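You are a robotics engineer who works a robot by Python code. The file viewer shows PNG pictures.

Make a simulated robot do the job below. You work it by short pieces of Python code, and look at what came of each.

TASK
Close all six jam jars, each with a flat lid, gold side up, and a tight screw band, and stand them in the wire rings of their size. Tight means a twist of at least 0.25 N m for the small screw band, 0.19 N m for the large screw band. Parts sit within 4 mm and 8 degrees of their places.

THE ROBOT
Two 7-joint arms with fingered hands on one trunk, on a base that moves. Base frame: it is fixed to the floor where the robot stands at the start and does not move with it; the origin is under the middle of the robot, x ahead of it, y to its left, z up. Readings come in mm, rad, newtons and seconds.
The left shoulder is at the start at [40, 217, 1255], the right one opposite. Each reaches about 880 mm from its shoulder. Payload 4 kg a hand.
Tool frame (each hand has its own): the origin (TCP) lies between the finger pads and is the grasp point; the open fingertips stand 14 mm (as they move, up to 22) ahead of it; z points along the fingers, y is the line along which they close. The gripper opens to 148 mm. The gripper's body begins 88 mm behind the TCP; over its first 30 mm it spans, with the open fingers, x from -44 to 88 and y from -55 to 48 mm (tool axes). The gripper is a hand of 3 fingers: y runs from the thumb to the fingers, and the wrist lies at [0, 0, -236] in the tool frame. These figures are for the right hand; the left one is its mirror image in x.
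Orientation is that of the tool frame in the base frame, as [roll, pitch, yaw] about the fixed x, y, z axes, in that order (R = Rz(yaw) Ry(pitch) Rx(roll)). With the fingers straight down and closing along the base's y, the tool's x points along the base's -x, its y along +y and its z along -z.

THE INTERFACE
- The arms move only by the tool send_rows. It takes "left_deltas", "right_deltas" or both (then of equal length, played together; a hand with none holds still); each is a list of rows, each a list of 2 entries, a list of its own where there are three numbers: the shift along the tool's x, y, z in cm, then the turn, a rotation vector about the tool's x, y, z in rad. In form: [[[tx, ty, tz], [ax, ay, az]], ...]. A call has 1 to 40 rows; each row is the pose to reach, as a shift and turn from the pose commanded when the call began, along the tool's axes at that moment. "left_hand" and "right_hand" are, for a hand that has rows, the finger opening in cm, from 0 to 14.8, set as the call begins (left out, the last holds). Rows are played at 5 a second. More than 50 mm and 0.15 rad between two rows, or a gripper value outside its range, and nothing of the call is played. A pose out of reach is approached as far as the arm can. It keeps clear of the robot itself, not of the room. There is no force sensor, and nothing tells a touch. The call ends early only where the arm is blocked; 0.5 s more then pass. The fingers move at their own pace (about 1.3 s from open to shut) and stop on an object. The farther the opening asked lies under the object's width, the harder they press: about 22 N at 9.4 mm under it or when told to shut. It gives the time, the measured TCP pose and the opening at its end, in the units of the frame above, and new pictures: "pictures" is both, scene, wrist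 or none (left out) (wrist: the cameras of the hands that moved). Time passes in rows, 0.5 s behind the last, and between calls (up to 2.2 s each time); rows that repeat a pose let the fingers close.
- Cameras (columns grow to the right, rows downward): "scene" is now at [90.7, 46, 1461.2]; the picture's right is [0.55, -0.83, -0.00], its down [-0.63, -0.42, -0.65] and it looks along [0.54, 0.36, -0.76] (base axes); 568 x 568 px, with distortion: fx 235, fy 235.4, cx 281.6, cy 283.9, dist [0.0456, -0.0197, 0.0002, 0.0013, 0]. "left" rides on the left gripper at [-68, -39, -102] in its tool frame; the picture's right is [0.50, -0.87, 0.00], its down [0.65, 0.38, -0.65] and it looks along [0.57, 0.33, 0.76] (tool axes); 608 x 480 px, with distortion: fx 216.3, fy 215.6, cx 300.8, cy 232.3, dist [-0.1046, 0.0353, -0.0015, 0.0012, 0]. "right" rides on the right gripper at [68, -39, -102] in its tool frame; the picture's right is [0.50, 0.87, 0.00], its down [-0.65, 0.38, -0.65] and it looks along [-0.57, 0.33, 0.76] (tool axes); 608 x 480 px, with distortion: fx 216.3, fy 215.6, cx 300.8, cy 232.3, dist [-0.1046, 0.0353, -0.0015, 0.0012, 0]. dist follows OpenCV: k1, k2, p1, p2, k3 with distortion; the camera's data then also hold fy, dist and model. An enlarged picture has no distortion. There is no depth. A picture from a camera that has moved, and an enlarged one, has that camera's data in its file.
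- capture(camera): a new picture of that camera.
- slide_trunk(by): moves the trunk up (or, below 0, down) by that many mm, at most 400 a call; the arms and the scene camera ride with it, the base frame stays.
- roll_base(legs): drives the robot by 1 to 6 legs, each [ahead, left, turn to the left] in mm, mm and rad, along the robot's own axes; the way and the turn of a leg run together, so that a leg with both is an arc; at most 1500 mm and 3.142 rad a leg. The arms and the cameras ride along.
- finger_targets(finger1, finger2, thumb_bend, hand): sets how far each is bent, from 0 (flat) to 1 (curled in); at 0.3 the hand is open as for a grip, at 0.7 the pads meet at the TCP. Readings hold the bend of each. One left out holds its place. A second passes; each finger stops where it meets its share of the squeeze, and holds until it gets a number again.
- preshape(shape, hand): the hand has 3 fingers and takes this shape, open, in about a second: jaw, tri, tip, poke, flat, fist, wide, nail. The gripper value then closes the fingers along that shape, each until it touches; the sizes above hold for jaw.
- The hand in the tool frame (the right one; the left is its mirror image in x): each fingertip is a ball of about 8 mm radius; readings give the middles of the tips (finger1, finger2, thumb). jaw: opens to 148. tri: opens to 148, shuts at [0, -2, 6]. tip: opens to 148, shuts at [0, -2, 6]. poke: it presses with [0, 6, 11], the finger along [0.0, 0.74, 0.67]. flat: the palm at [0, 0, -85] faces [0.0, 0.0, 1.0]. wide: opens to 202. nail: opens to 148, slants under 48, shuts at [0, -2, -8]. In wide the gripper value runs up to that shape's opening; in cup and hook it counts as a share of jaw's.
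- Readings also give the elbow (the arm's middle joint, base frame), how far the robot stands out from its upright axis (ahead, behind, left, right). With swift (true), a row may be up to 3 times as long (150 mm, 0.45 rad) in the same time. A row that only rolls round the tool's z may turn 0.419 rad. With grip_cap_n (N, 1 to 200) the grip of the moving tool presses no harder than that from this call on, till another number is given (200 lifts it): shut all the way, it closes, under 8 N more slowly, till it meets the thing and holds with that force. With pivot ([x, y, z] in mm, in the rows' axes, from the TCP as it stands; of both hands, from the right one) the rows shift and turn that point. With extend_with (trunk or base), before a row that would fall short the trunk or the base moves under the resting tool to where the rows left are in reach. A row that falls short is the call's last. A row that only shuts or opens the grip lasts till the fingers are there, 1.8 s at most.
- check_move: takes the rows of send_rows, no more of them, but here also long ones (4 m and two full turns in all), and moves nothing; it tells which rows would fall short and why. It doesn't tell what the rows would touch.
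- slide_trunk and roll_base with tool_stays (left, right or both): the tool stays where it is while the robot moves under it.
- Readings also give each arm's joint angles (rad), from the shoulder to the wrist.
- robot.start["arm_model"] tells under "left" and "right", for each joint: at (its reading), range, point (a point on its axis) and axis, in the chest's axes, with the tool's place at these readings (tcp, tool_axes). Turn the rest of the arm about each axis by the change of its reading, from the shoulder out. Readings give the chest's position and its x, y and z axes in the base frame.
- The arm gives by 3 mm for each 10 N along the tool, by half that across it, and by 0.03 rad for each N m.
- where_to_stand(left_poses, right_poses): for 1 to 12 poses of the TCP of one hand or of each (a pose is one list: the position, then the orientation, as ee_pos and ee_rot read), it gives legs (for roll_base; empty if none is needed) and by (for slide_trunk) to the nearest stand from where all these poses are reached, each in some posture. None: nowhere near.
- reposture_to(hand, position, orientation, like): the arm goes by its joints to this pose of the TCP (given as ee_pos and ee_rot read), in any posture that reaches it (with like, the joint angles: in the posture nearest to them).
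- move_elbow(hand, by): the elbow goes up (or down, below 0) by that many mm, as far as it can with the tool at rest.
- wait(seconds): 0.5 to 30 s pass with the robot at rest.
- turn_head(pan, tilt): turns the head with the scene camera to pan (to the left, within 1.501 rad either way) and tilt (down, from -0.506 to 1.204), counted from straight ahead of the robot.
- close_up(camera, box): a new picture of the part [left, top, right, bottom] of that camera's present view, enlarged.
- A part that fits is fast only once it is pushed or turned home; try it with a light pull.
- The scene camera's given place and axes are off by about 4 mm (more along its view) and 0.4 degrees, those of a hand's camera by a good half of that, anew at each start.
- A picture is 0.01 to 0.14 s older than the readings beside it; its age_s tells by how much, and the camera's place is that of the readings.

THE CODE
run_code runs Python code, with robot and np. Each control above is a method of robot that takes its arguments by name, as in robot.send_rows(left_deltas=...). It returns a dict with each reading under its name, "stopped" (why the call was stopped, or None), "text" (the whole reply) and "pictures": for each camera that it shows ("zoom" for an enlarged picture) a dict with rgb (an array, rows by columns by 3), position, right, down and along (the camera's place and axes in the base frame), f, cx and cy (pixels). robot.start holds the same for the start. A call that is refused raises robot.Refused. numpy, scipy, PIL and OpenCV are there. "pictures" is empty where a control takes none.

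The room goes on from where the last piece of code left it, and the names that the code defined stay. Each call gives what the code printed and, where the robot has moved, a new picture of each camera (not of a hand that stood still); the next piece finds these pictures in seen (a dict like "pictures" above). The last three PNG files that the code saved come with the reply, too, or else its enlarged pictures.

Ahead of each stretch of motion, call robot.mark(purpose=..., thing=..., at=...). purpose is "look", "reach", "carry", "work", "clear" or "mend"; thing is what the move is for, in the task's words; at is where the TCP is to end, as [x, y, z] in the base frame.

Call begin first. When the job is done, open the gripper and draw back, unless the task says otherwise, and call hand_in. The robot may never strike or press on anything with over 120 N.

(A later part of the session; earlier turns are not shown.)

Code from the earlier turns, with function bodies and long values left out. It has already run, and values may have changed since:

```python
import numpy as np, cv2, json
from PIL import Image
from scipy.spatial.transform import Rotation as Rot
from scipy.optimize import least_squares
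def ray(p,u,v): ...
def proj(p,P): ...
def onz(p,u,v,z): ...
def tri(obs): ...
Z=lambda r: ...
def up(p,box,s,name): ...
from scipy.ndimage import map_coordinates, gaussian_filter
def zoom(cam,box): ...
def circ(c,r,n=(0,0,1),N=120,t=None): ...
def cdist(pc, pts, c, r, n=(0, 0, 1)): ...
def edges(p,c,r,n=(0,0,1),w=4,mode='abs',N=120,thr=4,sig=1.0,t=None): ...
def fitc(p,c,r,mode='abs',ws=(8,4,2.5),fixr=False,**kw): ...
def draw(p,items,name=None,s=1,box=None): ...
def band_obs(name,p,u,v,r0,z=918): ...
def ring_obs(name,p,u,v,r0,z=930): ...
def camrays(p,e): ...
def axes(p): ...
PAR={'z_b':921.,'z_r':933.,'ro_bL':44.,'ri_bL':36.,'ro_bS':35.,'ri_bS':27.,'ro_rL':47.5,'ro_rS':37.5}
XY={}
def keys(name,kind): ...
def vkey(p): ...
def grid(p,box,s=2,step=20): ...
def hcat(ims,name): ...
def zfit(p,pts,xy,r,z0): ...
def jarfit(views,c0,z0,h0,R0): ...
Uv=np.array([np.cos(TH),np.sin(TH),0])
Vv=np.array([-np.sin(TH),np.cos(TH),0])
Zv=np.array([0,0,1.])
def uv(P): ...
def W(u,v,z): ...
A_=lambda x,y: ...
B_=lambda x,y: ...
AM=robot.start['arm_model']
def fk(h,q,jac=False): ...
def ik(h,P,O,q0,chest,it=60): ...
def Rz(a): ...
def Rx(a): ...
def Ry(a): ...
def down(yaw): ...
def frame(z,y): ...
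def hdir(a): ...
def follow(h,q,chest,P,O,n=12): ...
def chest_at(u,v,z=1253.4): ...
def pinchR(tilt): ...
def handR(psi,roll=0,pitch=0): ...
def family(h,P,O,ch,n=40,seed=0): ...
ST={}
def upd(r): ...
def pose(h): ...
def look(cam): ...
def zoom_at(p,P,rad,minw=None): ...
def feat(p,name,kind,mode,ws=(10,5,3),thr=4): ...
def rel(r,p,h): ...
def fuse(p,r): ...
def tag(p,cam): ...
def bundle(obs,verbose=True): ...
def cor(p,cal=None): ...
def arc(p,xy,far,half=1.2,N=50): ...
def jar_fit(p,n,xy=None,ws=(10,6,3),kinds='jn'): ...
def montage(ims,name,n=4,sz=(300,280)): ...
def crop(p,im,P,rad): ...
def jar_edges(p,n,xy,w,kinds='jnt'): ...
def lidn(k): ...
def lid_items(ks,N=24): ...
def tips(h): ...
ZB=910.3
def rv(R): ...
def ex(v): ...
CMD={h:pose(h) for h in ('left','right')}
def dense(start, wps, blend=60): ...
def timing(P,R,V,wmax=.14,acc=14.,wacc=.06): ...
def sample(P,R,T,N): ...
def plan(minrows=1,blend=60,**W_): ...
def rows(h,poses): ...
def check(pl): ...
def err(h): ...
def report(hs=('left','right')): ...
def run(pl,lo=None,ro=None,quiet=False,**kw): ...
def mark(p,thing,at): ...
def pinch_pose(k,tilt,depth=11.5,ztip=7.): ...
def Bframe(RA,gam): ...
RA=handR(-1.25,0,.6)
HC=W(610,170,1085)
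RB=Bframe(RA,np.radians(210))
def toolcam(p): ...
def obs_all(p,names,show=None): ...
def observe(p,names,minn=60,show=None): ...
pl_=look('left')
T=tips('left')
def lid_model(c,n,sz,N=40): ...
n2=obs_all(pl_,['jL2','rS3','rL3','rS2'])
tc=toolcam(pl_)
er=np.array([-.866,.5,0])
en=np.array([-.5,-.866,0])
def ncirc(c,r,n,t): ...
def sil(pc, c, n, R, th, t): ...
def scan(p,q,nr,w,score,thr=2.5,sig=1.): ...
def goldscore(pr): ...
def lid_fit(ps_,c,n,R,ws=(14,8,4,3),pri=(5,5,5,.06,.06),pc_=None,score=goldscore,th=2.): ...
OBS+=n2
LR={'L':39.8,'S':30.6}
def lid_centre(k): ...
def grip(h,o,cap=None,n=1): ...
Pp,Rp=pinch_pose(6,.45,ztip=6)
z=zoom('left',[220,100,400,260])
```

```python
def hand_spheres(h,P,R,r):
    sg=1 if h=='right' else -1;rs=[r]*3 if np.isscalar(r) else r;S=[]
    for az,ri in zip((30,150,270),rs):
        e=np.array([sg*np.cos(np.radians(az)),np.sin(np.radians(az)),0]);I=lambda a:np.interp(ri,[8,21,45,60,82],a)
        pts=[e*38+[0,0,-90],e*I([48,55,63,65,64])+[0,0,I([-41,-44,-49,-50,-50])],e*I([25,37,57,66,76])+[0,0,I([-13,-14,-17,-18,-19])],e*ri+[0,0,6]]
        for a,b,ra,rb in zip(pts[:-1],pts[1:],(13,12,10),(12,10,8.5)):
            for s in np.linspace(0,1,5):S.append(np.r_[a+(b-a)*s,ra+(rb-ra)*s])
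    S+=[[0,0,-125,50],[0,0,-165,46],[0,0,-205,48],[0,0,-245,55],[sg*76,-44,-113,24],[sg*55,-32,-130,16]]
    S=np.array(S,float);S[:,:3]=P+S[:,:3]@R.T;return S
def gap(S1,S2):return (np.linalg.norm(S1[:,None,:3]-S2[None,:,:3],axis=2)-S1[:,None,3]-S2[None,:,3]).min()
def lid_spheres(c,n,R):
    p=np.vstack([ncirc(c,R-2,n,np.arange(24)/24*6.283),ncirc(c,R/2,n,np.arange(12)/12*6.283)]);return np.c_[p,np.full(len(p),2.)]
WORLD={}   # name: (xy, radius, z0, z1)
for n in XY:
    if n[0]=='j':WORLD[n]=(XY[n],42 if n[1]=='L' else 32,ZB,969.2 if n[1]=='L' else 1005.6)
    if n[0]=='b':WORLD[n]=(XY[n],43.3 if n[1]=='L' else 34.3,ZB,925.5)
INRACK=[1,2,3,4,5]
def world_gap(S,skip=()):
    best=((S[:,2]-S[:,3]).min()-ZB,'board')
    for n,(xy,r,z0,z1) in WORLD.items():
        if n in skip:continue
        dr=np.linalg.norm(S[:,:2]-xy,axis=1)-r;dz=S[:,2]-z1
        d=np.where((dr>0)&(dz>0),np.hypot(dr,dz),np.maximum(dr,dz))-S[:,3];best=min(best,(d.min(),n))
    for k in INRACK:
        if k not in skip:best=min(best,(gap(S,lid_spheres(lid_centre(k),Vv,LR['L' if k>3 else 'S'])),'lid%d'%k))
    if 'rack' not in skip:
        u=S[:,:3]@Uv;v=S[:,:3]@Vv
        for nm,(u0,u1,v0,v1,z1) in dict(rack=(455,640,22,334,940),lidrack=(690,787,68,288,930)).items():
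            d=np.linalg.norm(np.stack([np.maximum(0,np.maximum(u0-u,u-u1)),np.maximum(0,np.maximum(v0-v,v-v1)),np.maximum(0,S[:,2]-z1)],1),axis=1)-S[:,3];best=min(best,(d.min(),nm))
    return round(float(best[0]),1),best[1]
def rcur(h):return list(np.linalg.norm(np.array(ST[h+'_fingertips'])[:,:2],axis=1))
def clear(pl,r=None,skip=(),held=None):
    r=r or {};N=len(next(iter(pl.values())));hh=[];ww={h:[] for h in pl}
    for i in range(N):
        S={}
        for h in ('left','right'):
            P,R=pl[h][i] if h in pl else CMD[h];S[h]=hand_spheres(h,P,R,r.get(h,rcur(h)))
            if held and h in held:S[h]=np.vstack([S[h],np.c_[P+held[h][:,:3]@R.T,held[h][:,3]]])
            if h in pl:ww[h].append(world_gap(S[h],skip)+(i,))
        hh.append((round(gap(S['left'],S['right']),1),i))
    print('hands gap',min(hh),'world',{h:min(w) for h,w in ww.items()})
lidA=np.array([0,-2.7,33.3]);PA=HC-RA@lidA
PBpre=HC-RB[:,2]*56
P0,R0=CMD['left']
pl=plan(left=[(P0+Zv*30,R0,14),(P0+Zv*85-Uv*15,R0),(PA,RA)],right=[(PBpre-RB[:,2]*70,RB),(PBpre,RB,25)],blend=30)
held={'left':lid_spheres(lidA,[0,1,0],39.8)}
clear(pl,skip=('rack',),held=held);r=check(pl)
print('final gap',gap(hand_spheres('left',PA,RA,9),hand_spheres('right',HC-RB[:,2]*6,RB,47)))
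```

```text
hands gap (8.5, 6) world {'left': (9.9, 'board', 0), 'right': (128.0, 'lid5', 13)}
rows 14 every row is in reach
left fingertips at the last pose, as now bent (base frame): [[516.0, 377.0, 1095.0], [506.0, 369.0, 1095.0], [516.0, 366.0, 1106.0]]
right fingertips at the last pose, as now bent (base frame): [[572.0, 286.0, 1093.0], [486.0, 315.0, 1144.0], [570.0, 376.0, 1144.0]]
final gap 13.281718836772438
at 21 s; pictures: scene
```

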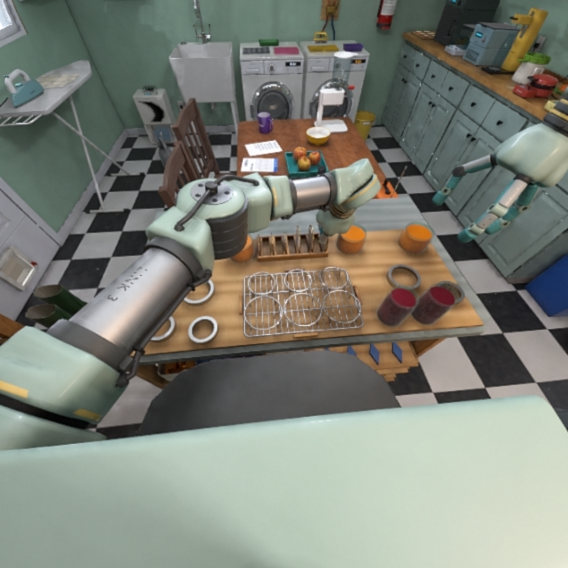

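```python
def plan(minrows=1,blend=60,delay={},early={},**W_):
    D={h:dense(CMD[h],w,blend) for h,w in W_.items() if w};T={h:timing(*d) for h,d in D.items()}
    N=max(minrows,int(np.ceil(max(t[-1]+delay.get(h,0)+early.get(h,0) for h,t in T.items()))))
    out={}
    for h in D:
        s=sample(D[h][0],D[h][1],T[h],N-delay.get(h,0)-early.get(h,0));out[h]=[CMD[h]]*delay.get(h,0)+s+[s[-1]]*early.get(h,0)
    return out
pl=plan(left=[(P0+Zv*30,R0,12),(P0+Zv*85-Uv*15,R0),(PA,RA)],right=[(PBpre-RB[:,2]*50,RB),(PBpre,RB,25)],blend=30,delay={'right':6},early={'left':2})
clear(pl,skip=('rack',),held=held);r=check(pl)
if 'every row' in r['text']:
    mark('carry','large flat lid',PA);run(pl);print(ST['left_fingertips'],ST['left_opening'])
    pr=look('right');z=zoom_at(pr,HC,55);ps=look('scene');zs=zoom_at(ps,HC,70)
    hcat([z['rgb'],zs['rgb']],'a.png')
```

```text
hands gap (41.6, 16) world {'left': (9.4, 'board', 0), 'right': (128.0, 'lid5', 16)}
rows 17 every row is in reach
left fingertips at the last pose, as now bent (base frame): [[516.0, 377.0, 1095.0], [506.0, 369.0, 1095.0], [516.0, 366.0, 1106.0]]
right fingertips at the last pose, as now bent (base frame): [[572.0, 286.0, 1093.0], [486.0, 315.0, 1144.0], [570.0, 376.0, 1144.0]]
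left t 25.0 uvz [ 601.5  196.9 1101. ] err [ 0.6 -0.6 -0.6] [0.001 0.003 0.001] open 5.6 q [ 1.1   0.46 -1.02  2.08 -2.34  1.28 -0.17] elb [ 472.  628. 1116.]
right t 25.0 uvz [ 618.9  138.  1131.2] err [-1.1 -2.  -0. ] [ 0.002 -0.    -0.   ] open 103.5 q [ 1.64  0.75 -1.44  1.59 -1.53  1.72 -0.51] elb [ 454. -172. 1278.]
[[-6.0, 3.3, 4.1], [6.5, 3.3, 3.4], [0.5, -10.3, 5.8]] 5.6
at 25 s; pictures: scene, right, left, a.png
```

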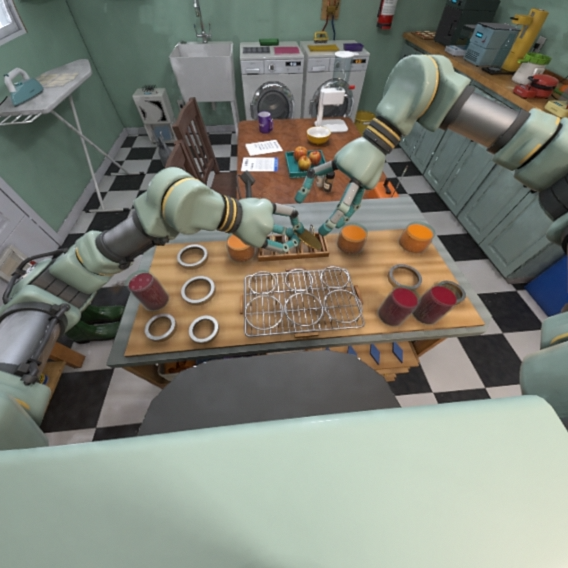

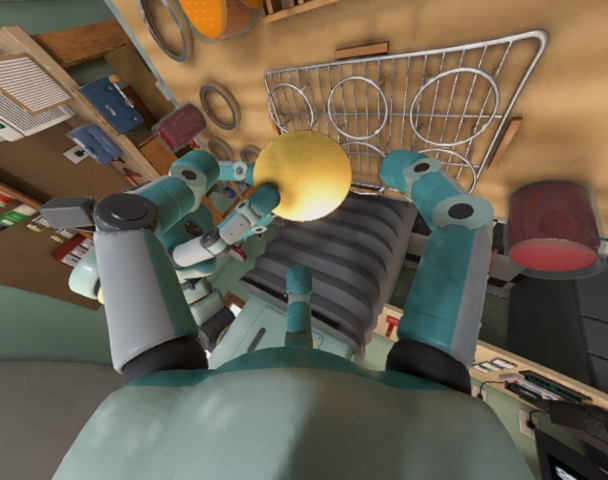

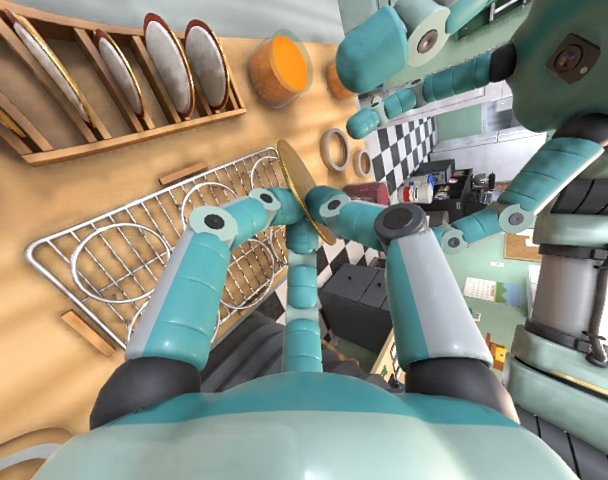

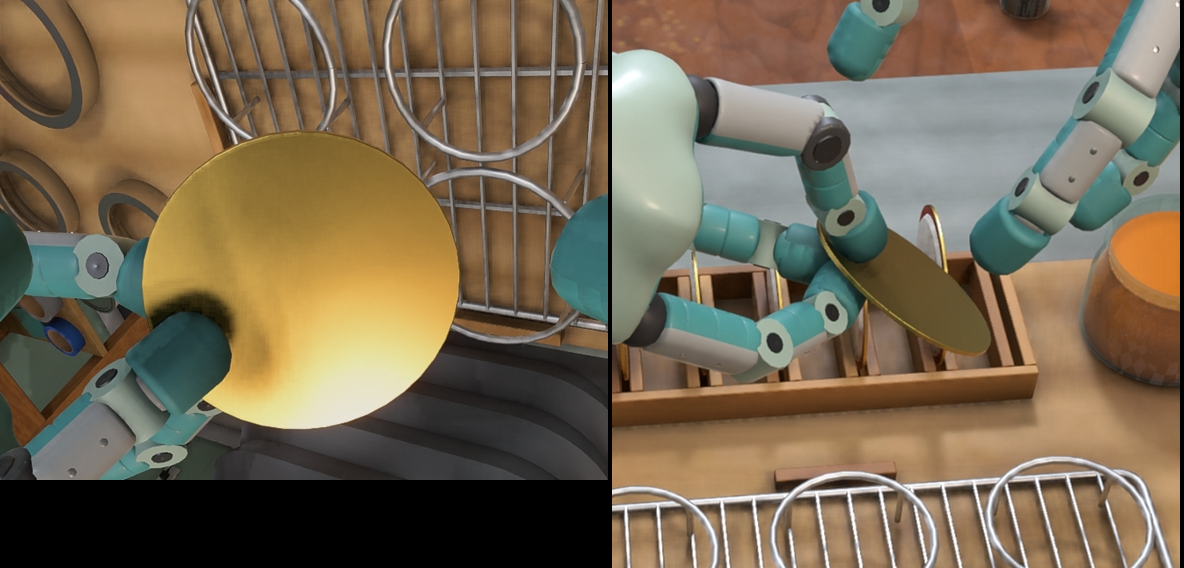

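```python
def absscore(pr):return np.linalg.norm(np.gradient(pr,.25,axis=0),axis=1)
def gold2(pr):
    g=-np.gradient(pr,.25,axis=0)
    return np.maximum(g@np.array([.3,.6,-.75]),0)+.5*np.linalg.norm(g,axis=1)
def camworld(p,P=None,R=None):
    # hand camera placed by the commanded pose and the calibrated mount
    h=p['cam']
    if P is None:P,R=CMD[h]
    q=toolcam(p);q['position']=P+R@q['position']
    for k in('right','down','along'):q[k]=R@q[k]
    return q
pl_=look('left');zl=zoom('left',[250,120,370,260])
n0=-RA[:,1]
for nm,pp in (('right',[z]),('scene',[zs]),('left',[zl]),('all',[z,zs,zl])):
    c,n,R,e,sd=lid_fit(pp,HC,n0,39.8,ws=(14,8,4,3),score=gold2,pri=(5,5,5,.15,.15),th=1.6)
    print(nm,'in B',(RB.T@(c-HC)).round(1),(RB.T@n).round(3),'R',round(R,2),len(e),round(sd,2),'in A',(RA.T@(c-PA)).round(1),(RA.T@n).round(3))
hcat([draw(p,[ncirc(c+.8*n,R,n,np.arange(60)/60*6.283)]) for p in (z,zs,zl)],'a.png')
print('B cam',(RB.T@(cor(z)['position']-camworld(z)['position'])).round(1),'A cam',(RB.T@(cor(zl)['position']-camworld(zl)['position'])).round(1))
```

```text
right in B [  1.2   0.1 -12.9] [-0.055  0.094 -0.994] R 39.81 69 0.52 in A [ -0.5 -15.6  34.4] [ 0.109 -0.994 -0.   ]
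scene in B [-3.9  6.1 -1.7] [ 0.044  0.016 -0.999] R 39.84 86 0.29 in A [ 7.2 -4.4 33. ] [-0.008 -0.999  0.047]
left in B [-2.1 -6.8 -1.9] [ 0.059 -0.021 -0.998] R 39.81 41 0.46 in A [-4.9 -4.6 28. ] [-0.047 -0.998  0.041]
all in B [-1.4  4.8 -1.1] [ 0.042  0.023 -0.999] R 39.71 231 0.45 in A [ 4.9 -3.8 34.5] [-0.001 -0.999  0.048]
B cam [ 0.3  2.2 -0.7] A cam [0.7 0.7 0.3]
at 25 s; pictures: a.png
```

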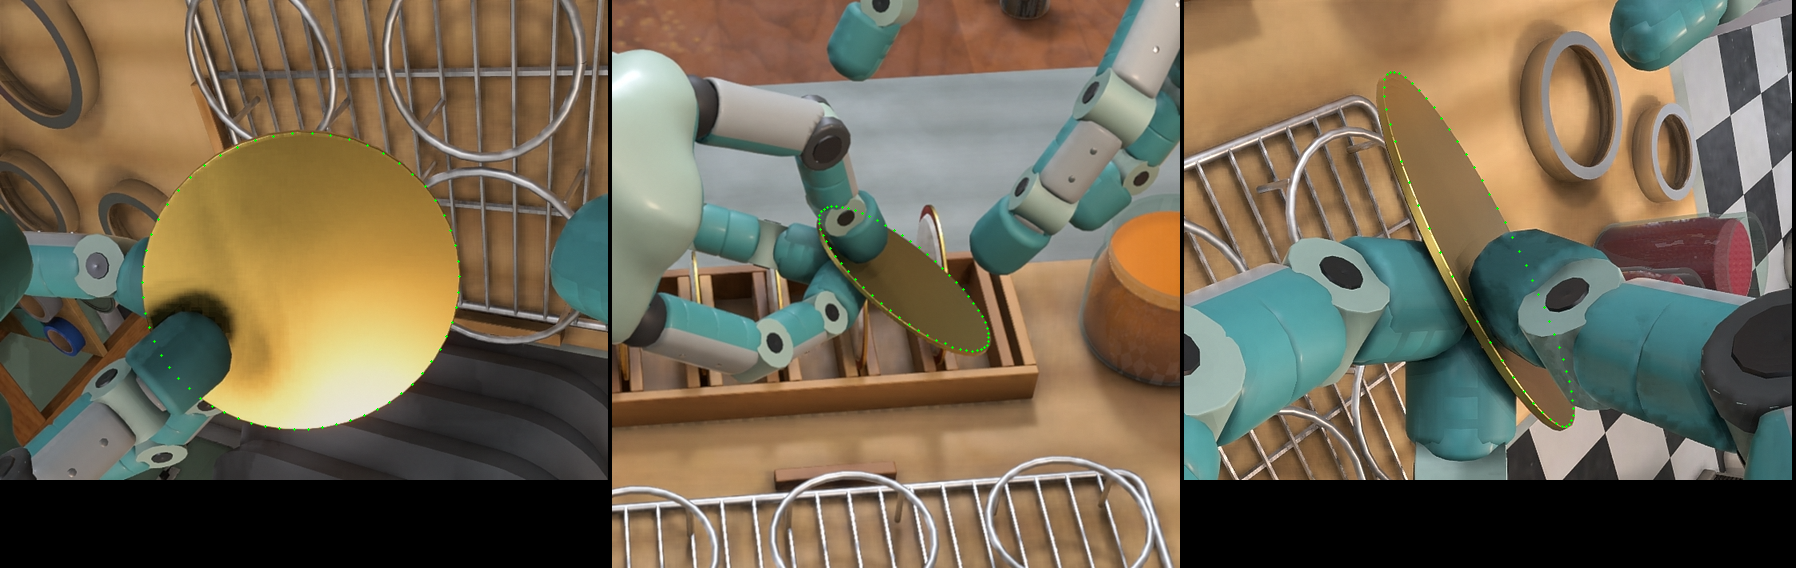

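```python
CMD['right']=(CMD['right'][0]+W(-1.2,-1.7,0),CMD['right'][1])
LR['L']=39.7
def align(R,z):
    z=np.array(z,float)/np.linalg.norm(z);a=np.cross(R[:,2],z);s=np.linalg.norm(a)
    return R if s<1e-9 else ex(a/s*np.arctan2(s,R[:,2]@z))@R
c2,n2_,R2_,e,sd=lid_fit([z],c,n,39.7,ws=(4,3),score=gold2,pri=(3,3,3,.005,.005),th=1.6,pc_=[camworld(z)])
print('B only',(RB.T@(c2-HC)).round(1),R2_,len(e),sd)
cL=(c+2*c2)/3;RB2=align(RB,-n);PB=cL-RB2[:,2]*6
pl=plan(right=[(PB-RB2[:,2]*20,RB2,25),(PB,RB2,14)]);clear(pl,r={'right':54});r=check(pl)
if 'every row' in r['text']:
    mark('reach','large flat lid',PB);run(pl,ro=93);print(ST['right_fingertips'])
    pr=look('right');z=zoom_at(pr,cL,60);zl=zoom('left',[220,80,420,260]);T=tips('right')
    c3,n3_,R3,e,sd=lid_fit([z],cL,n,39.7,ws=(10,5,3),score=gold2,pri=(3,3,3,.01,.01),th=1.6,pc_=[camworld(z)])
    print('lid in B tool',(RB2.T@(c3-PB)).round(1),(RB2.T@n3_).round(3),R3,len(e),sd)
    hcat([draw(z,[e]),draw(zl,[circ(t,8,t-cor(zl)['position'],N=24) for t in T])],'a.png')
```

```text
B only [-1.6  4.9 -1.1] 39.70153614011634 96 0.26360373310318597
hands gap (14.4, 4) world {'right': (104.2, 'rack', 4)}
rows 5 every row is in reach
right fingertips at the last pose, as now bent (base frame): [[552.0, 308.0, 1050.0], [468.0, 335.0, 1104.0], [551.0, 396.0, 1104.0]]
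right t 26.3 uvz [ 607.9  163.9 1091.2] err [1.  0.4 1.1] [ 0.003 -0.002  0.001] open 93.0 q [ 1.53  0.74 -1.42  1.66 -1.52  1.58 -0.43] elb [ 454. -172. 1248.]
[[47.0, 26.9, 6.1], [-47.1, 27.3, 6.0], [0.0, -54.5, 6.0]]
lid in B tool [0.4 0.2 5.9] [-0.017 -0.007 -1.   ] 39.705543382702416 103 0.3199245787352834
at 26 s; pictures: scene, right, a.png
```

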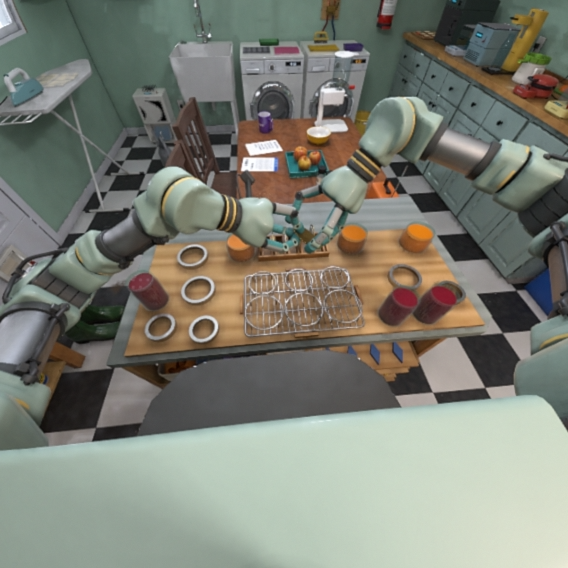

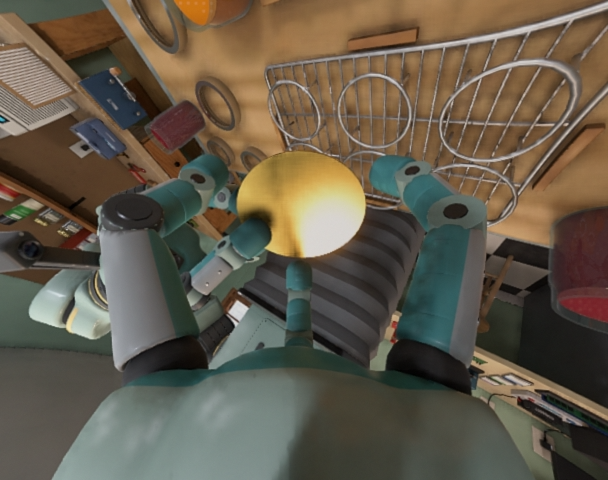

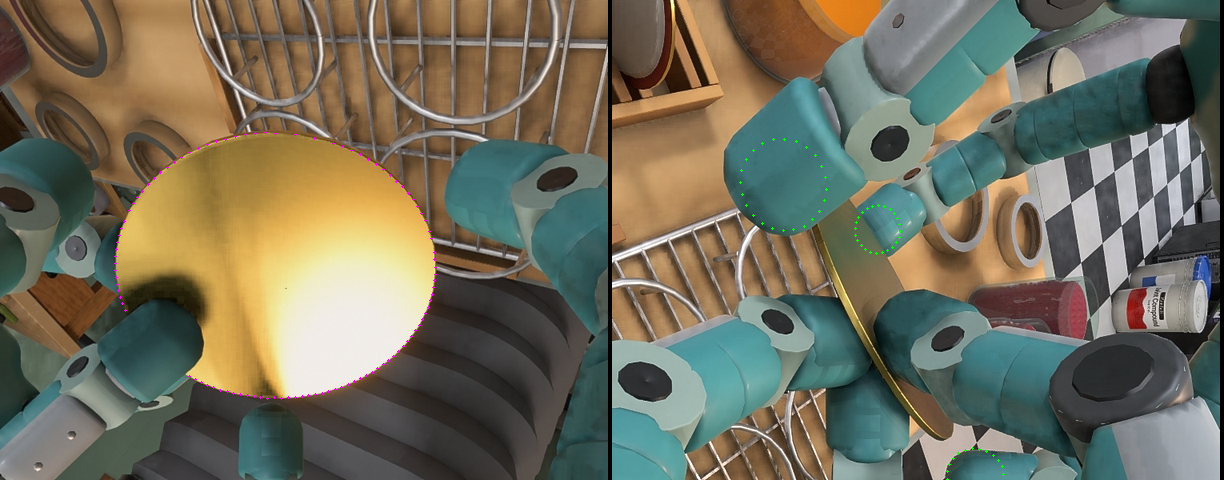

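```python
def lid_in_tool(h,sz,save='a.png',c0=(0,0,6),ws=(10,5,3)):
    p=look(h);P,R=CMD[h];z=zoom(h,[215,125,385,280]);pc=camworld(z)
    c,n,r,e,sd=lid_fit([z],P+R@c0,-R[:,2],LR[sz],ws=ws,score=gold2,pri=(3,3,3,.05,.05),th=1.6,pc_=[pc])
    print('lid in tool',(R.T@(c-P)).round(1),(R.T@n).round(3),round(r,2),len(e),round(sd,2))
    if save:draw(z,[e],save)
    return R.T@(c-P),R.T@n
grip('right',0,9);lid_in_tool('right','L');report()
```

```text
right t 27.9 open 74.5 [[40.1, 22.5, 6.5], [-38.4, 23.0, 5.1], [0.5, -45.4, 6.2]] [0.49, 0.5, 0.5]
lid in tool [0.1 0.1 5.8] [-0.014 -0.022 -1.   ] 39.7 91 0.36
left t 27.9 uvz [ 601.   197.3 1100.4] err [ 0.1 -0.3 -1.2] [-0.     0.002  0.001] open 4.9 q [ 1.1   0.46 -1.02  2.08 -2.33  1.28 -0.17] elb [ 472.  628. 1116.]
right t 27.9 uvz [ 608.   163.7 1091.3] err [1.  0.1 1.2] [ 0.003 -0.002  0.001] open 74.5 q [ 1.53  0.74 -1.42  1.66 -1.52  1.58 -0.43] elb [ 454. -172. 1248.]
at 28 s; pictures: scene, right, a.png
```

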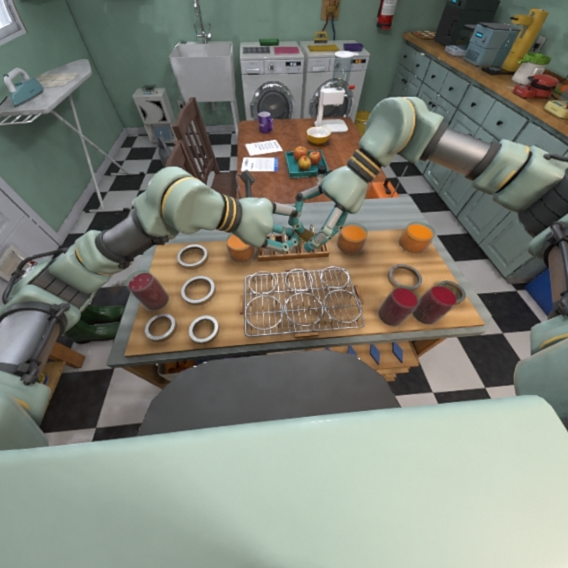

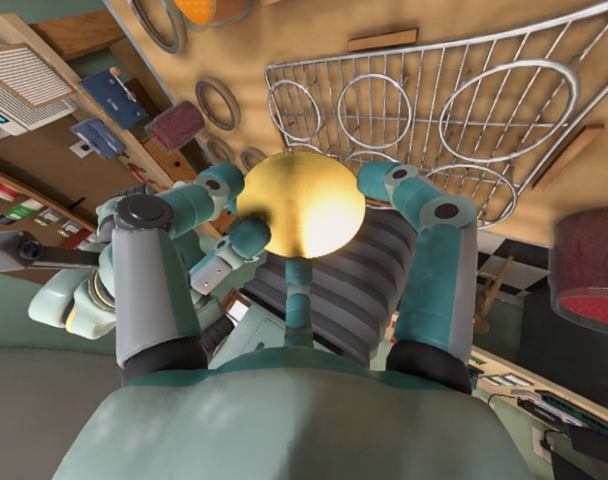

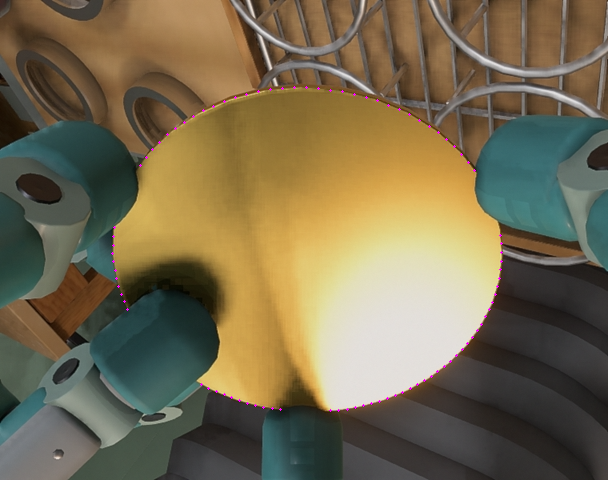

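```python
def chest():return (np.array(ST['chest position'],float),Rot.from_matrix(np.array(ST['chest axes']).T).as_matrix())
def yaw_of(R):
    x=-R[:,0];return np.arctan2(x@Vv,x@Uv)
def tilt_part(R):return align(R,-Zv)
def q7_at(h,P):
    # q7 reached at P with the tool upright at the present yaw
    R=tilt_part(CMD[h][1]);q=np.array(ST[h+'_joint angles']);q7=q[6];old=AM[h]['range'][6];AM[h]['range'][6]=[-30,30]
    q,e,el=follow(h,q,chest(),P,R);AM[h]['range'][6]=old
    return R,q[6],e
def turn_to(h,P,q7):
    # counter-clockwise turn (from above) that brings joint 7 to q7 at P
    R,q,e=q7_at(h,P);return R,(q-q7 if h=='right' else q7-q)
def spin(start,wps,R_end,dyaw,fr=None):
    # waypoints (P[,speed]) with the turn spread over them; fr: share of the turn done at each
    P0,R0=start;Ps=[P0]+[w[0] for w in wps]
    if fr is None:
        L=np.cumsum([np.linalg.norm(b-a) for a,b in zip(Ps[:-1],Ps[1:])]);fr=L/L[-1]
    sw=rv(R_end@R0.T);out=[];f0=0
    for w,f,Pa in zip(wps,fr,Ps[:-1]):
        k=max(1,int(np.ceil(abs(dyaw*(f-f0))/2.4)))
        for j in range(1,k+1):
            ff=f0+(f-f0)*j/k;out.append((Pa+(w[0]-Pa)*j/k,Rz(dyaw*ff)@ex(sw*ff)@R0)+tuple(w[1:]))
        f0=f
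    return out
PA0,RA0=CMD['left']
mark('clear','large flat lid',PA0-RA0[:,2]*35)
grip('left',24)
run(plan(left=[(PA0-RA0[:,2]*35,RA0,20)]))
lid_in_tool('right','L')
ZT={'L':969.2,'S':1005.6}
J=np.r_[XY['jL2'],ZT['L']];above=J+Zv*(6+.8+32)
Re,dy=turn_to('right',above,-1.6);print(dy)
HOLDR={'left':handR(-1.25,-np.pi/3,.42),'right':handR(1.25,np.pi/3,.42)}
STN=W(600,175,0)
prehold=STN+Zv*1075-HOLDR['left'][:,2]*110
pl=plan(right=spin(CMD['right'],[(above+Zv*60+Vv*30-Uv*15,),(above,25)],Re,dy,fr=[.9,1]),left=[(prehold,HOLDR['left'])],delay={'left':2})
clear(pl,r={'left':60});r=check(pl)
```

```text
left t 29.6 open 24.8 [[-15.4, 11.7, 5.8], [16.8, 9.3, 4.8], [-0.2, -21.1, 6.5]] [0.64, 0.64, 0.63]
left t 31.8 uvz [ 590.5  224.5 1120.5] err [-1.3 -0.4 -0.8] [-0.     0.004 -0.   ] open 24.3 q [ 1.13  0.53 -0.98  2.14 -2.28  1.31 -0.17] elb [ 466.  652. 1130.]
lid in tool [ 1.5 -0.9  2.9] [-0.118 -0.01  -0.993] 39.72 22 0.46
0.7860119910353169
hands gap (38.8, 0) world {'right': (24.3, 'jL2', 11), 'left': (114.1, 'rack', 11)}
rows 12 every row is in reach
left fingertips at the last pose, as now bent (base frame): [[455.0, 435.0, 1099.0], [448.0, 415.0, 1127.0], [476.0, 435.0, 1126.0]]
right fingertips at the last pose, as now bent (base frame): [[713.0, 220.0, 1002.0], [695.0, 214.0, 1002.0], [698.0, 231.0, 1002.0]]
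at 32 s; pictures: scene, right, left, a.png
```

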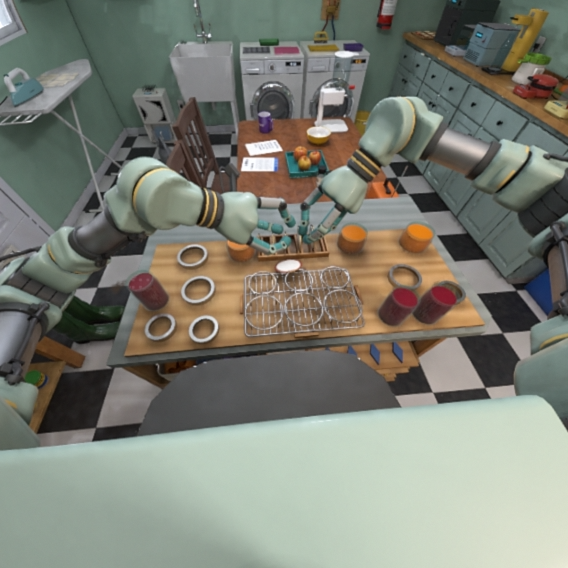

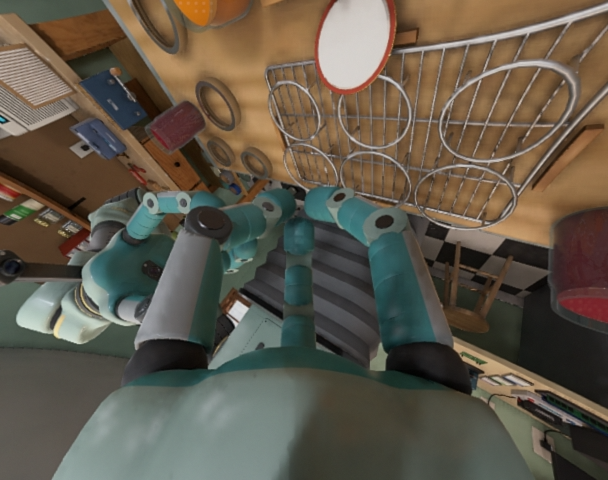

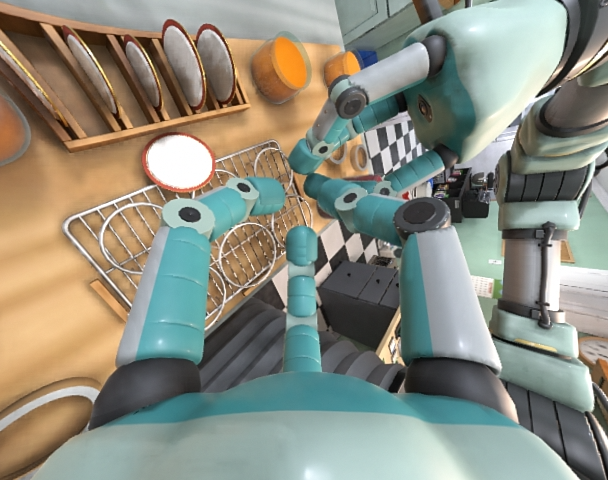

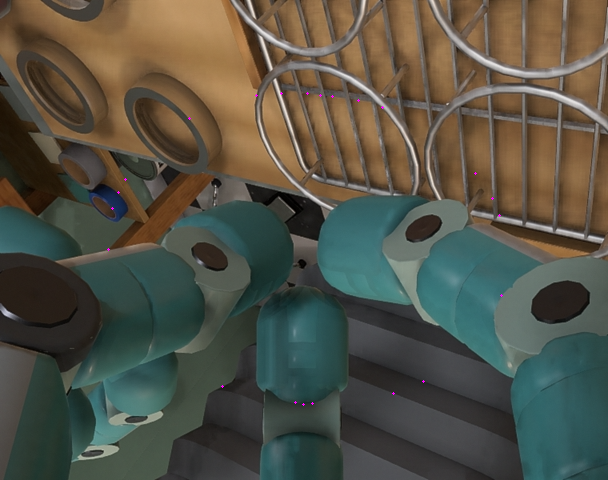

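```python
HIST=[]
def upd(r):
    for k,v in r.items():
        if k not in('pictures','text'):ST[k]=v
    HIST.append(dict(ST))
    if r.get('stopped'):print('STOPPED:',r['stopped'])
    return r
print(ST['time'],ST['right_fingertips'],ST['right_opening'],ST['right_bend'],ST['left_fingertips'])
ps,pr,pl_=look('scene'),look('right'),look('left')
Pm,e=tri([(cor(ps),288,266),(cor(pl_),179,162),(cor(pr),355,36)]);print(uv(Pm),Pm[2],e)
d1,d2,d3=zoom_at(ps,Pm,75),zoom_at(pl_,Pm,75),zoom_at(pr,Pm,60)
Image.fromarray(d1['rgb']).resize((1136,1136),Image.LANCZOS).save('a.png');hcat([d2['rgb'],d3['rgb']],'b.png')
import os;print([f for f in os.listdir('.') if not f.endswith('.png')])
```

```text
31.8 [[10.9, 6.0, 6.0], [-10.7, 6.2, 6.2], [0.0, -12.2, 6.5]] 6.6 [0.67, 0.68, 0.68] [[-17.4, 10.1, 6.0], [16.8, 9.3, 4.8], [0.4, -19.4, 5.9]]
[656.65056084 200.31530384] 921.8 [2.1, 2.7, 1.8]
['now.json', '.link', '.new', '.mark', '.shown', 'printed.txt', 'pics']
at 32 s; pictures: a.png, b.png
```

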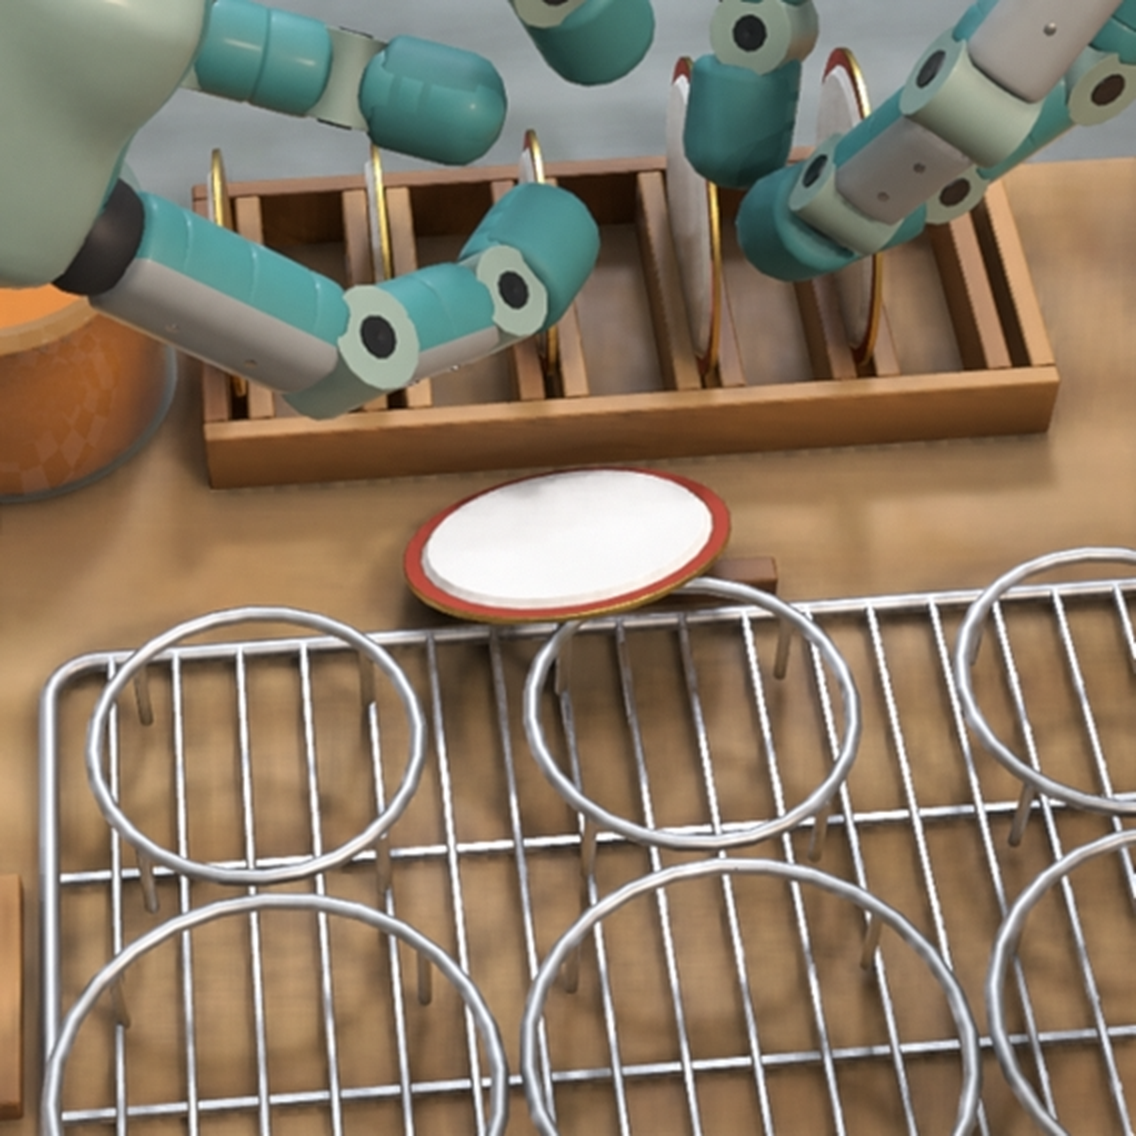

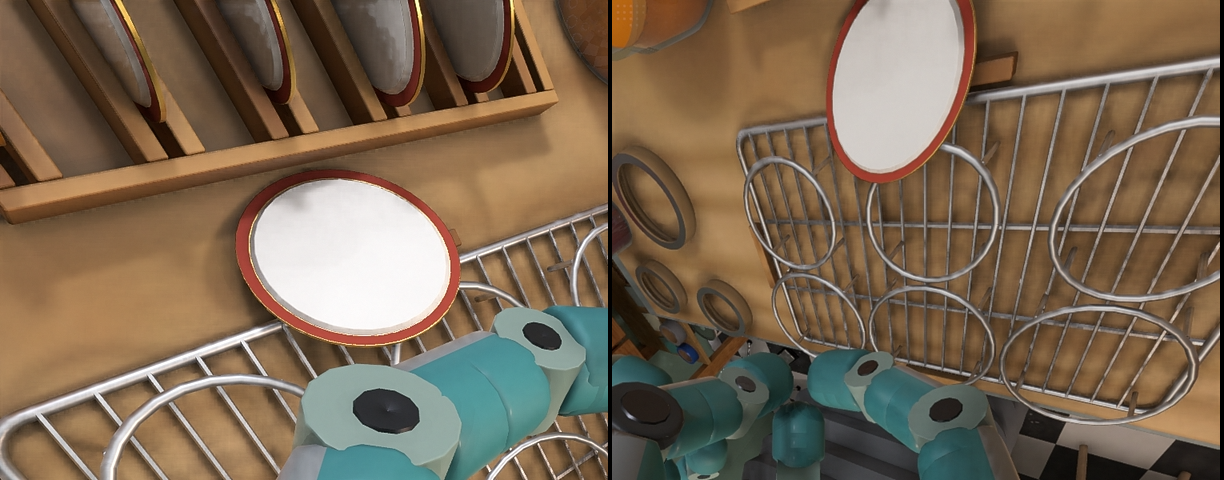

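```python
def redscore(pr):
    g=-np.gradient(pr,.25,axis=0);red=np.clip((pr[:,0]-1.6*pr[:,1])/(pr[:,0]+10),-.2,1)
    return -np.gradient(red,.25)*100
pts={0:[(404/2,565/2),(731/2,522/2),(590/2,466/2),(520/2,624/2),(690/2,582/2),(440/2,508/2)],1:[(236,245),(461,270),(320,169),(372,345),(425,207),(270,308)],2:[(826-612,110),(877-612,182),(977-612,40),(945-612,140),(845-612,15)]}
pcs=[cor(d) for d in (d1,d2,d3)]
def f(x):
    n=Zv+Uv*x[3]+Vv*x[4];return np.concatenate([cdist(pc,np.array(pts[i],float),x[:3],39.7,n) for i,pc in enumerate(pcs)])
s=least_squares(f,np.r_[Pm,.4,.1]);nF=Zv+Uv*s.x[3]+Vv*s.x[4];nF/=np.linalg.norm(nF);cF=s.x[:3];print(s.fun.round(1))
cF,nF,R,e,sd=lid_fit([d1,d2,d3],cF,nF,39.7,ws=(4,3),score=absscore,th=1.6,pri=(2,2,2,.03,.03))
print(uv(cF).round(1),cF[2].round(1),np.r_[uv(nF),nF[2]].round(3),R,len(e),sd)
for t,P in zip(np.arange(16)*22.5,ncirc(cF,39.7,nF,np.radians(np.arange(16)*22.5))):print(t,uv(P).round(0),P[2].round(1),'ring dist',(np.linalg.norm(P[:2]-XY['rS2'])-36.7).round(1),(np.linalg.norm(P[:2]-XY['rS1'])-36.7).round(1))
hcat([draw(p,[ncirc(cF,39.7,nF,np.arange(60)/60*6.283)]) for p in (d1,d2,d3)],'a.png')
_=observe(ps,['rS1','rS2','rS3','rL1','rL2','rL3'])
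# wire floor of the rack
for nm,o in dict(cornerBL=[(pcs[0],45/2,700/2),(pcs[2],740-612,135)],back=[(pcs[0],270/2,640/2),(pcs[1],190,352)],blk=[(pcs[0],776/2,560/2),(pcs[2],1016-612,53)]).items():
    P,e=tri(o);print(nm,uv(P).round(1),P[2],e)
```

```text
[ 0.2 -1.8 -0.6 -0.3  1.1  0.2 -1.  -1.3  0.3 -0.3  1.5 -0.9  0.3  0.  -1.2 -0.2 -0.8]
[654.3 201.1] 927.6 [0.427 0.113 0.897] 40.10643751219211 242 0.4197332930285738
0.0 [654. 162.] 932.6 ring dist 24.8 93.9
22.5 [668. 164.] 925.8 ring dist 37.6 98.9
45.0 [680. 172.] 919.2 ring dist 48.1 99.2
67.5 [687. 184.] 914.0 ring dist 55.8 95.2
90.0 [690. 199.] 910.8 ring dist 60.5 87.1
112.5 [687. 214.] 910.2 ring dist 62.3 75.7
135.0 [680. 227.] 912.2 ring dist 61.0 61.9
157.5 [668. 237.] 916.6 ring dist 56.6 47.2
180.0 [654. 240.] 922.6 ring dist 49.0 33.5
202.5 [641. 238.] 929.5 ring dist 38.4 23.8
225.0 [629. 230.] 936.0 ring dist 25.3 21.8
247.5 [621. 218.] 941.3 ring dist 10.7 28.7
270.0 [618. 203.] 944.4 ring dist -2.7 41.8
292.5 [621. 188.] 945.1 ring dist -9.0 57.1
315.0 [629. 175.] 943.0 ring dist -2.7 72.1
337.5 [641. 165.] 938.7 ring dist 10.5 84.8
scene rS1 o 107 0.46 duv [ 0.4 -0.1] dr -0.27 REJ
scene rS2 o 94 0.48 duv [0.5 0.2] dr -0.24 REJ
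scene rS3 o 92 0.57 duv [0.3 0.2] dr -0.08 REJ
scene rL1 o 113 0.37 duv [0.3 0.2] dr 0.01 
scene rL2 o 115 0.39 duv [ 0.3 -0. ] dr -0.09 
scene rL3 o 116 0.34 duv [0.4 0.2] dr -0.04 
cornerBL [636. 330.] 904.6 [0.5, 0.5]
back [640.7 271.2] 916.4 [2.8, 2.8]
blk [654.2 148.2] 915.9 [0.3, 0.3]
at 32 s; pictures: a.png
```

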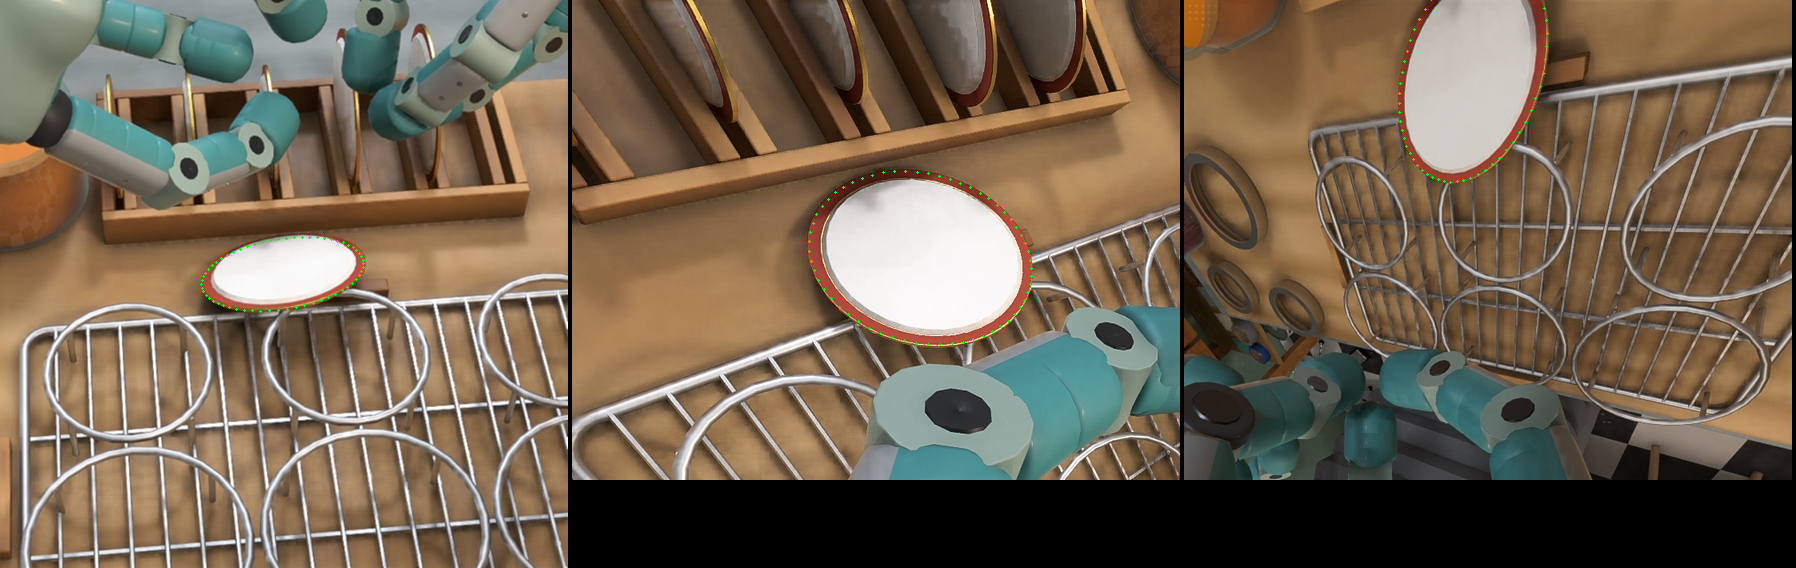

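```python
az=np.radians(17.);ah=hdir(az);th0=np.arccos(nF[2])
sl=ah-nF*(ah@nF);sl/=np.linalg.norm(sl)           # down the slope
under=cF-nF*.8;Etop=under-sl*39.9;Elow=under+sl*39.9
print('top',uv(Etop).round(1),Etop[2].round(1),'low',uv(Elow).round(1),Elow[2].round(1))
ringpts=circ(np.r_[XY['rS2'],PAR['z_r']],36.7,N=360)
def wire(p):return np.linalg.norm(ringpts-p,axis=1).min()
for ov in (-2,0,1,2,3):
    print(ov,[round(wire(Etop+sl*ov-nF*(8-d)),1) for d in (-2,0,3,6,9,12,16)])
pitch=np.radians(60);RH=frame(ah*np.cos(pitch)-Zv*np.sin(pitch),ah)
rH=25.;thumb=np.array([0,-rH,6.])
tb0=Etop-sl*17-nF*10.5          # thumb middle before the hook
PH0=tb0-RH@thumb
print(uv(tb0),tb0[2],wire(tb0))
S=hand_spheres('left',PH0,RH,rH);allrings=np.vstack([np.c_[circ(np.r_[XY[n],938.3],PAR['ro_'+n[:2]],N=90),np.full(90,1.5)] for n in XY if n[0]=='r'])
print('rings',gap(S,allrings),'lid',gap(S,lid_spheres(cF+nF,nF,39.9)),world_gap(S,('rack',)))
PBw=CMD['right'][0]+W(-30,-170,70)
pl=plan(left=[(PH0+Zv*70-ah*25,RH),(PH0+Zv*12-ah*3,RH,25)],right=[(PBw,CMD['right'][1])],delay={'left':2},early={'right':8})
clear(pl,r={'left':rH,'right':50},skip=('rack',));r=check(pl)
```

```text
top [619.8 190.2] 944.5 low [688.1 211.7] 909.3
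-2 [15.6, 14.6, 13.5, 13.1, 13.3, 14.2, 16.2]
0 [14.0, 12.9, 11.6, 11.1, 11.4, 12.4, 14.6]
1 [13.2, 12.0, 10.7, 10.1, 10.4, 11.5, 13.9]
2 [12.5, 11.2, 9.8, 9.1, 9.5, 10.6, 13.1]
3 [11.8, 10.4, 8.9, 8.2, 8.5, 9.8, 12.5]
[600.7891406 184.4059073] 942.6151934635523 28.78457275358119
rings 10.863766391661425 lid 8.545957075035378 (23.8, 'board')
hands gap (29.8, 0) world {'left': (35.8, 'board', 21), 'right': (111.2, 'lid5', 0)}
rows 22 every row is in reach
left fingertips at the last pose, as now bent (base frame): [[547.0, 363.0, 972.0], [527.0, 390.0, 973.0], [516.0, 362.0, 958.0]]
right fingertips at the last pose, as now bent (base frame): [[553.0, 168.0, 1148.0], [538.0, 173.0, 1159.0], [552.0, 184.0, 1158.0]]
at 32 s; pictures: scene
```

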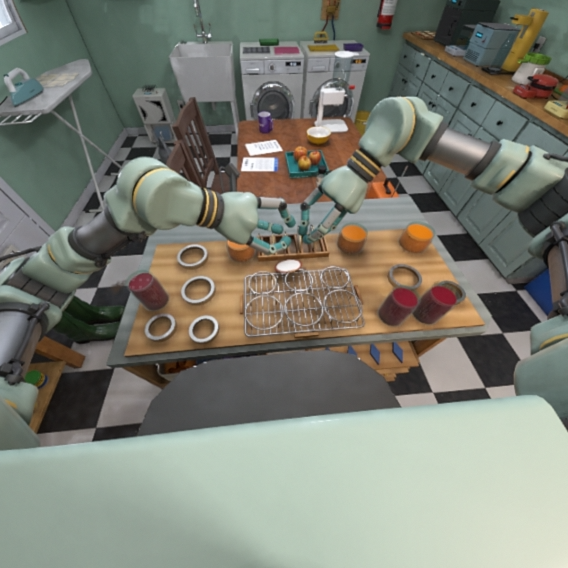

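```python
mark('mend','fallen large flat lid',pl['left'][-1][0])
run(pl,lo=34,ro=93);print(ST['left_fingertips'])
pl_=look('left');ps=look('scene');d2=zoom_at(pl_,cF,62);d1=zoom_at(ps,cF,75);T=tips('left')
c,n,R,e,sd=lid_fit([d2],cF,nF,39.9,ws=(8,4,3),score=absscore,th=1.6,pri=(2,2,2,.01,.01),pc_=[camworld(d2)])
print('shift',np.r_[uv(c-cF),(c-cF)[2]].round(1),R,len(e),sd)
hcat([draw(d2,[ncirc(cF,39.9,nF,np.arange(60)/60*6.283),ringpts[::6]]+[circ(t,8,t-cor(d2)['position'],N=24) for t in T]),d1['rgb']],'a.png')
```

```text
left t 37.5 uvz [615.1 188.4 971.2] err [-0.6 -0.6 -1.1] [0.001 0.003 0.002] open 34.0 q [ 1.75 -0.15 -2.02  1.7  -2.4   1.65 -1.41] elb [ 519.  404. 1302.]
right t 37.5 uvz [ 577.6   -6.7 1160.1] err [ 0.6 -0.2  0. ] [ 0.003 -0.002  0.001] open 92.6 q [ 1.7   1.06 -1.46  1.58 -1.53  1.99 -0.87] elb [ 367. -248. 1286.]
[[-22.1, 12.2, 6.7], [20.2, 11.6, 6.4], [0.0, -25.1, 5.7]]
shift [ 0.2 -2.2  0.5] 39.91811642423962 88 0.39570623823929985
at 37 s; pictures: scene, right, left, a.png
```

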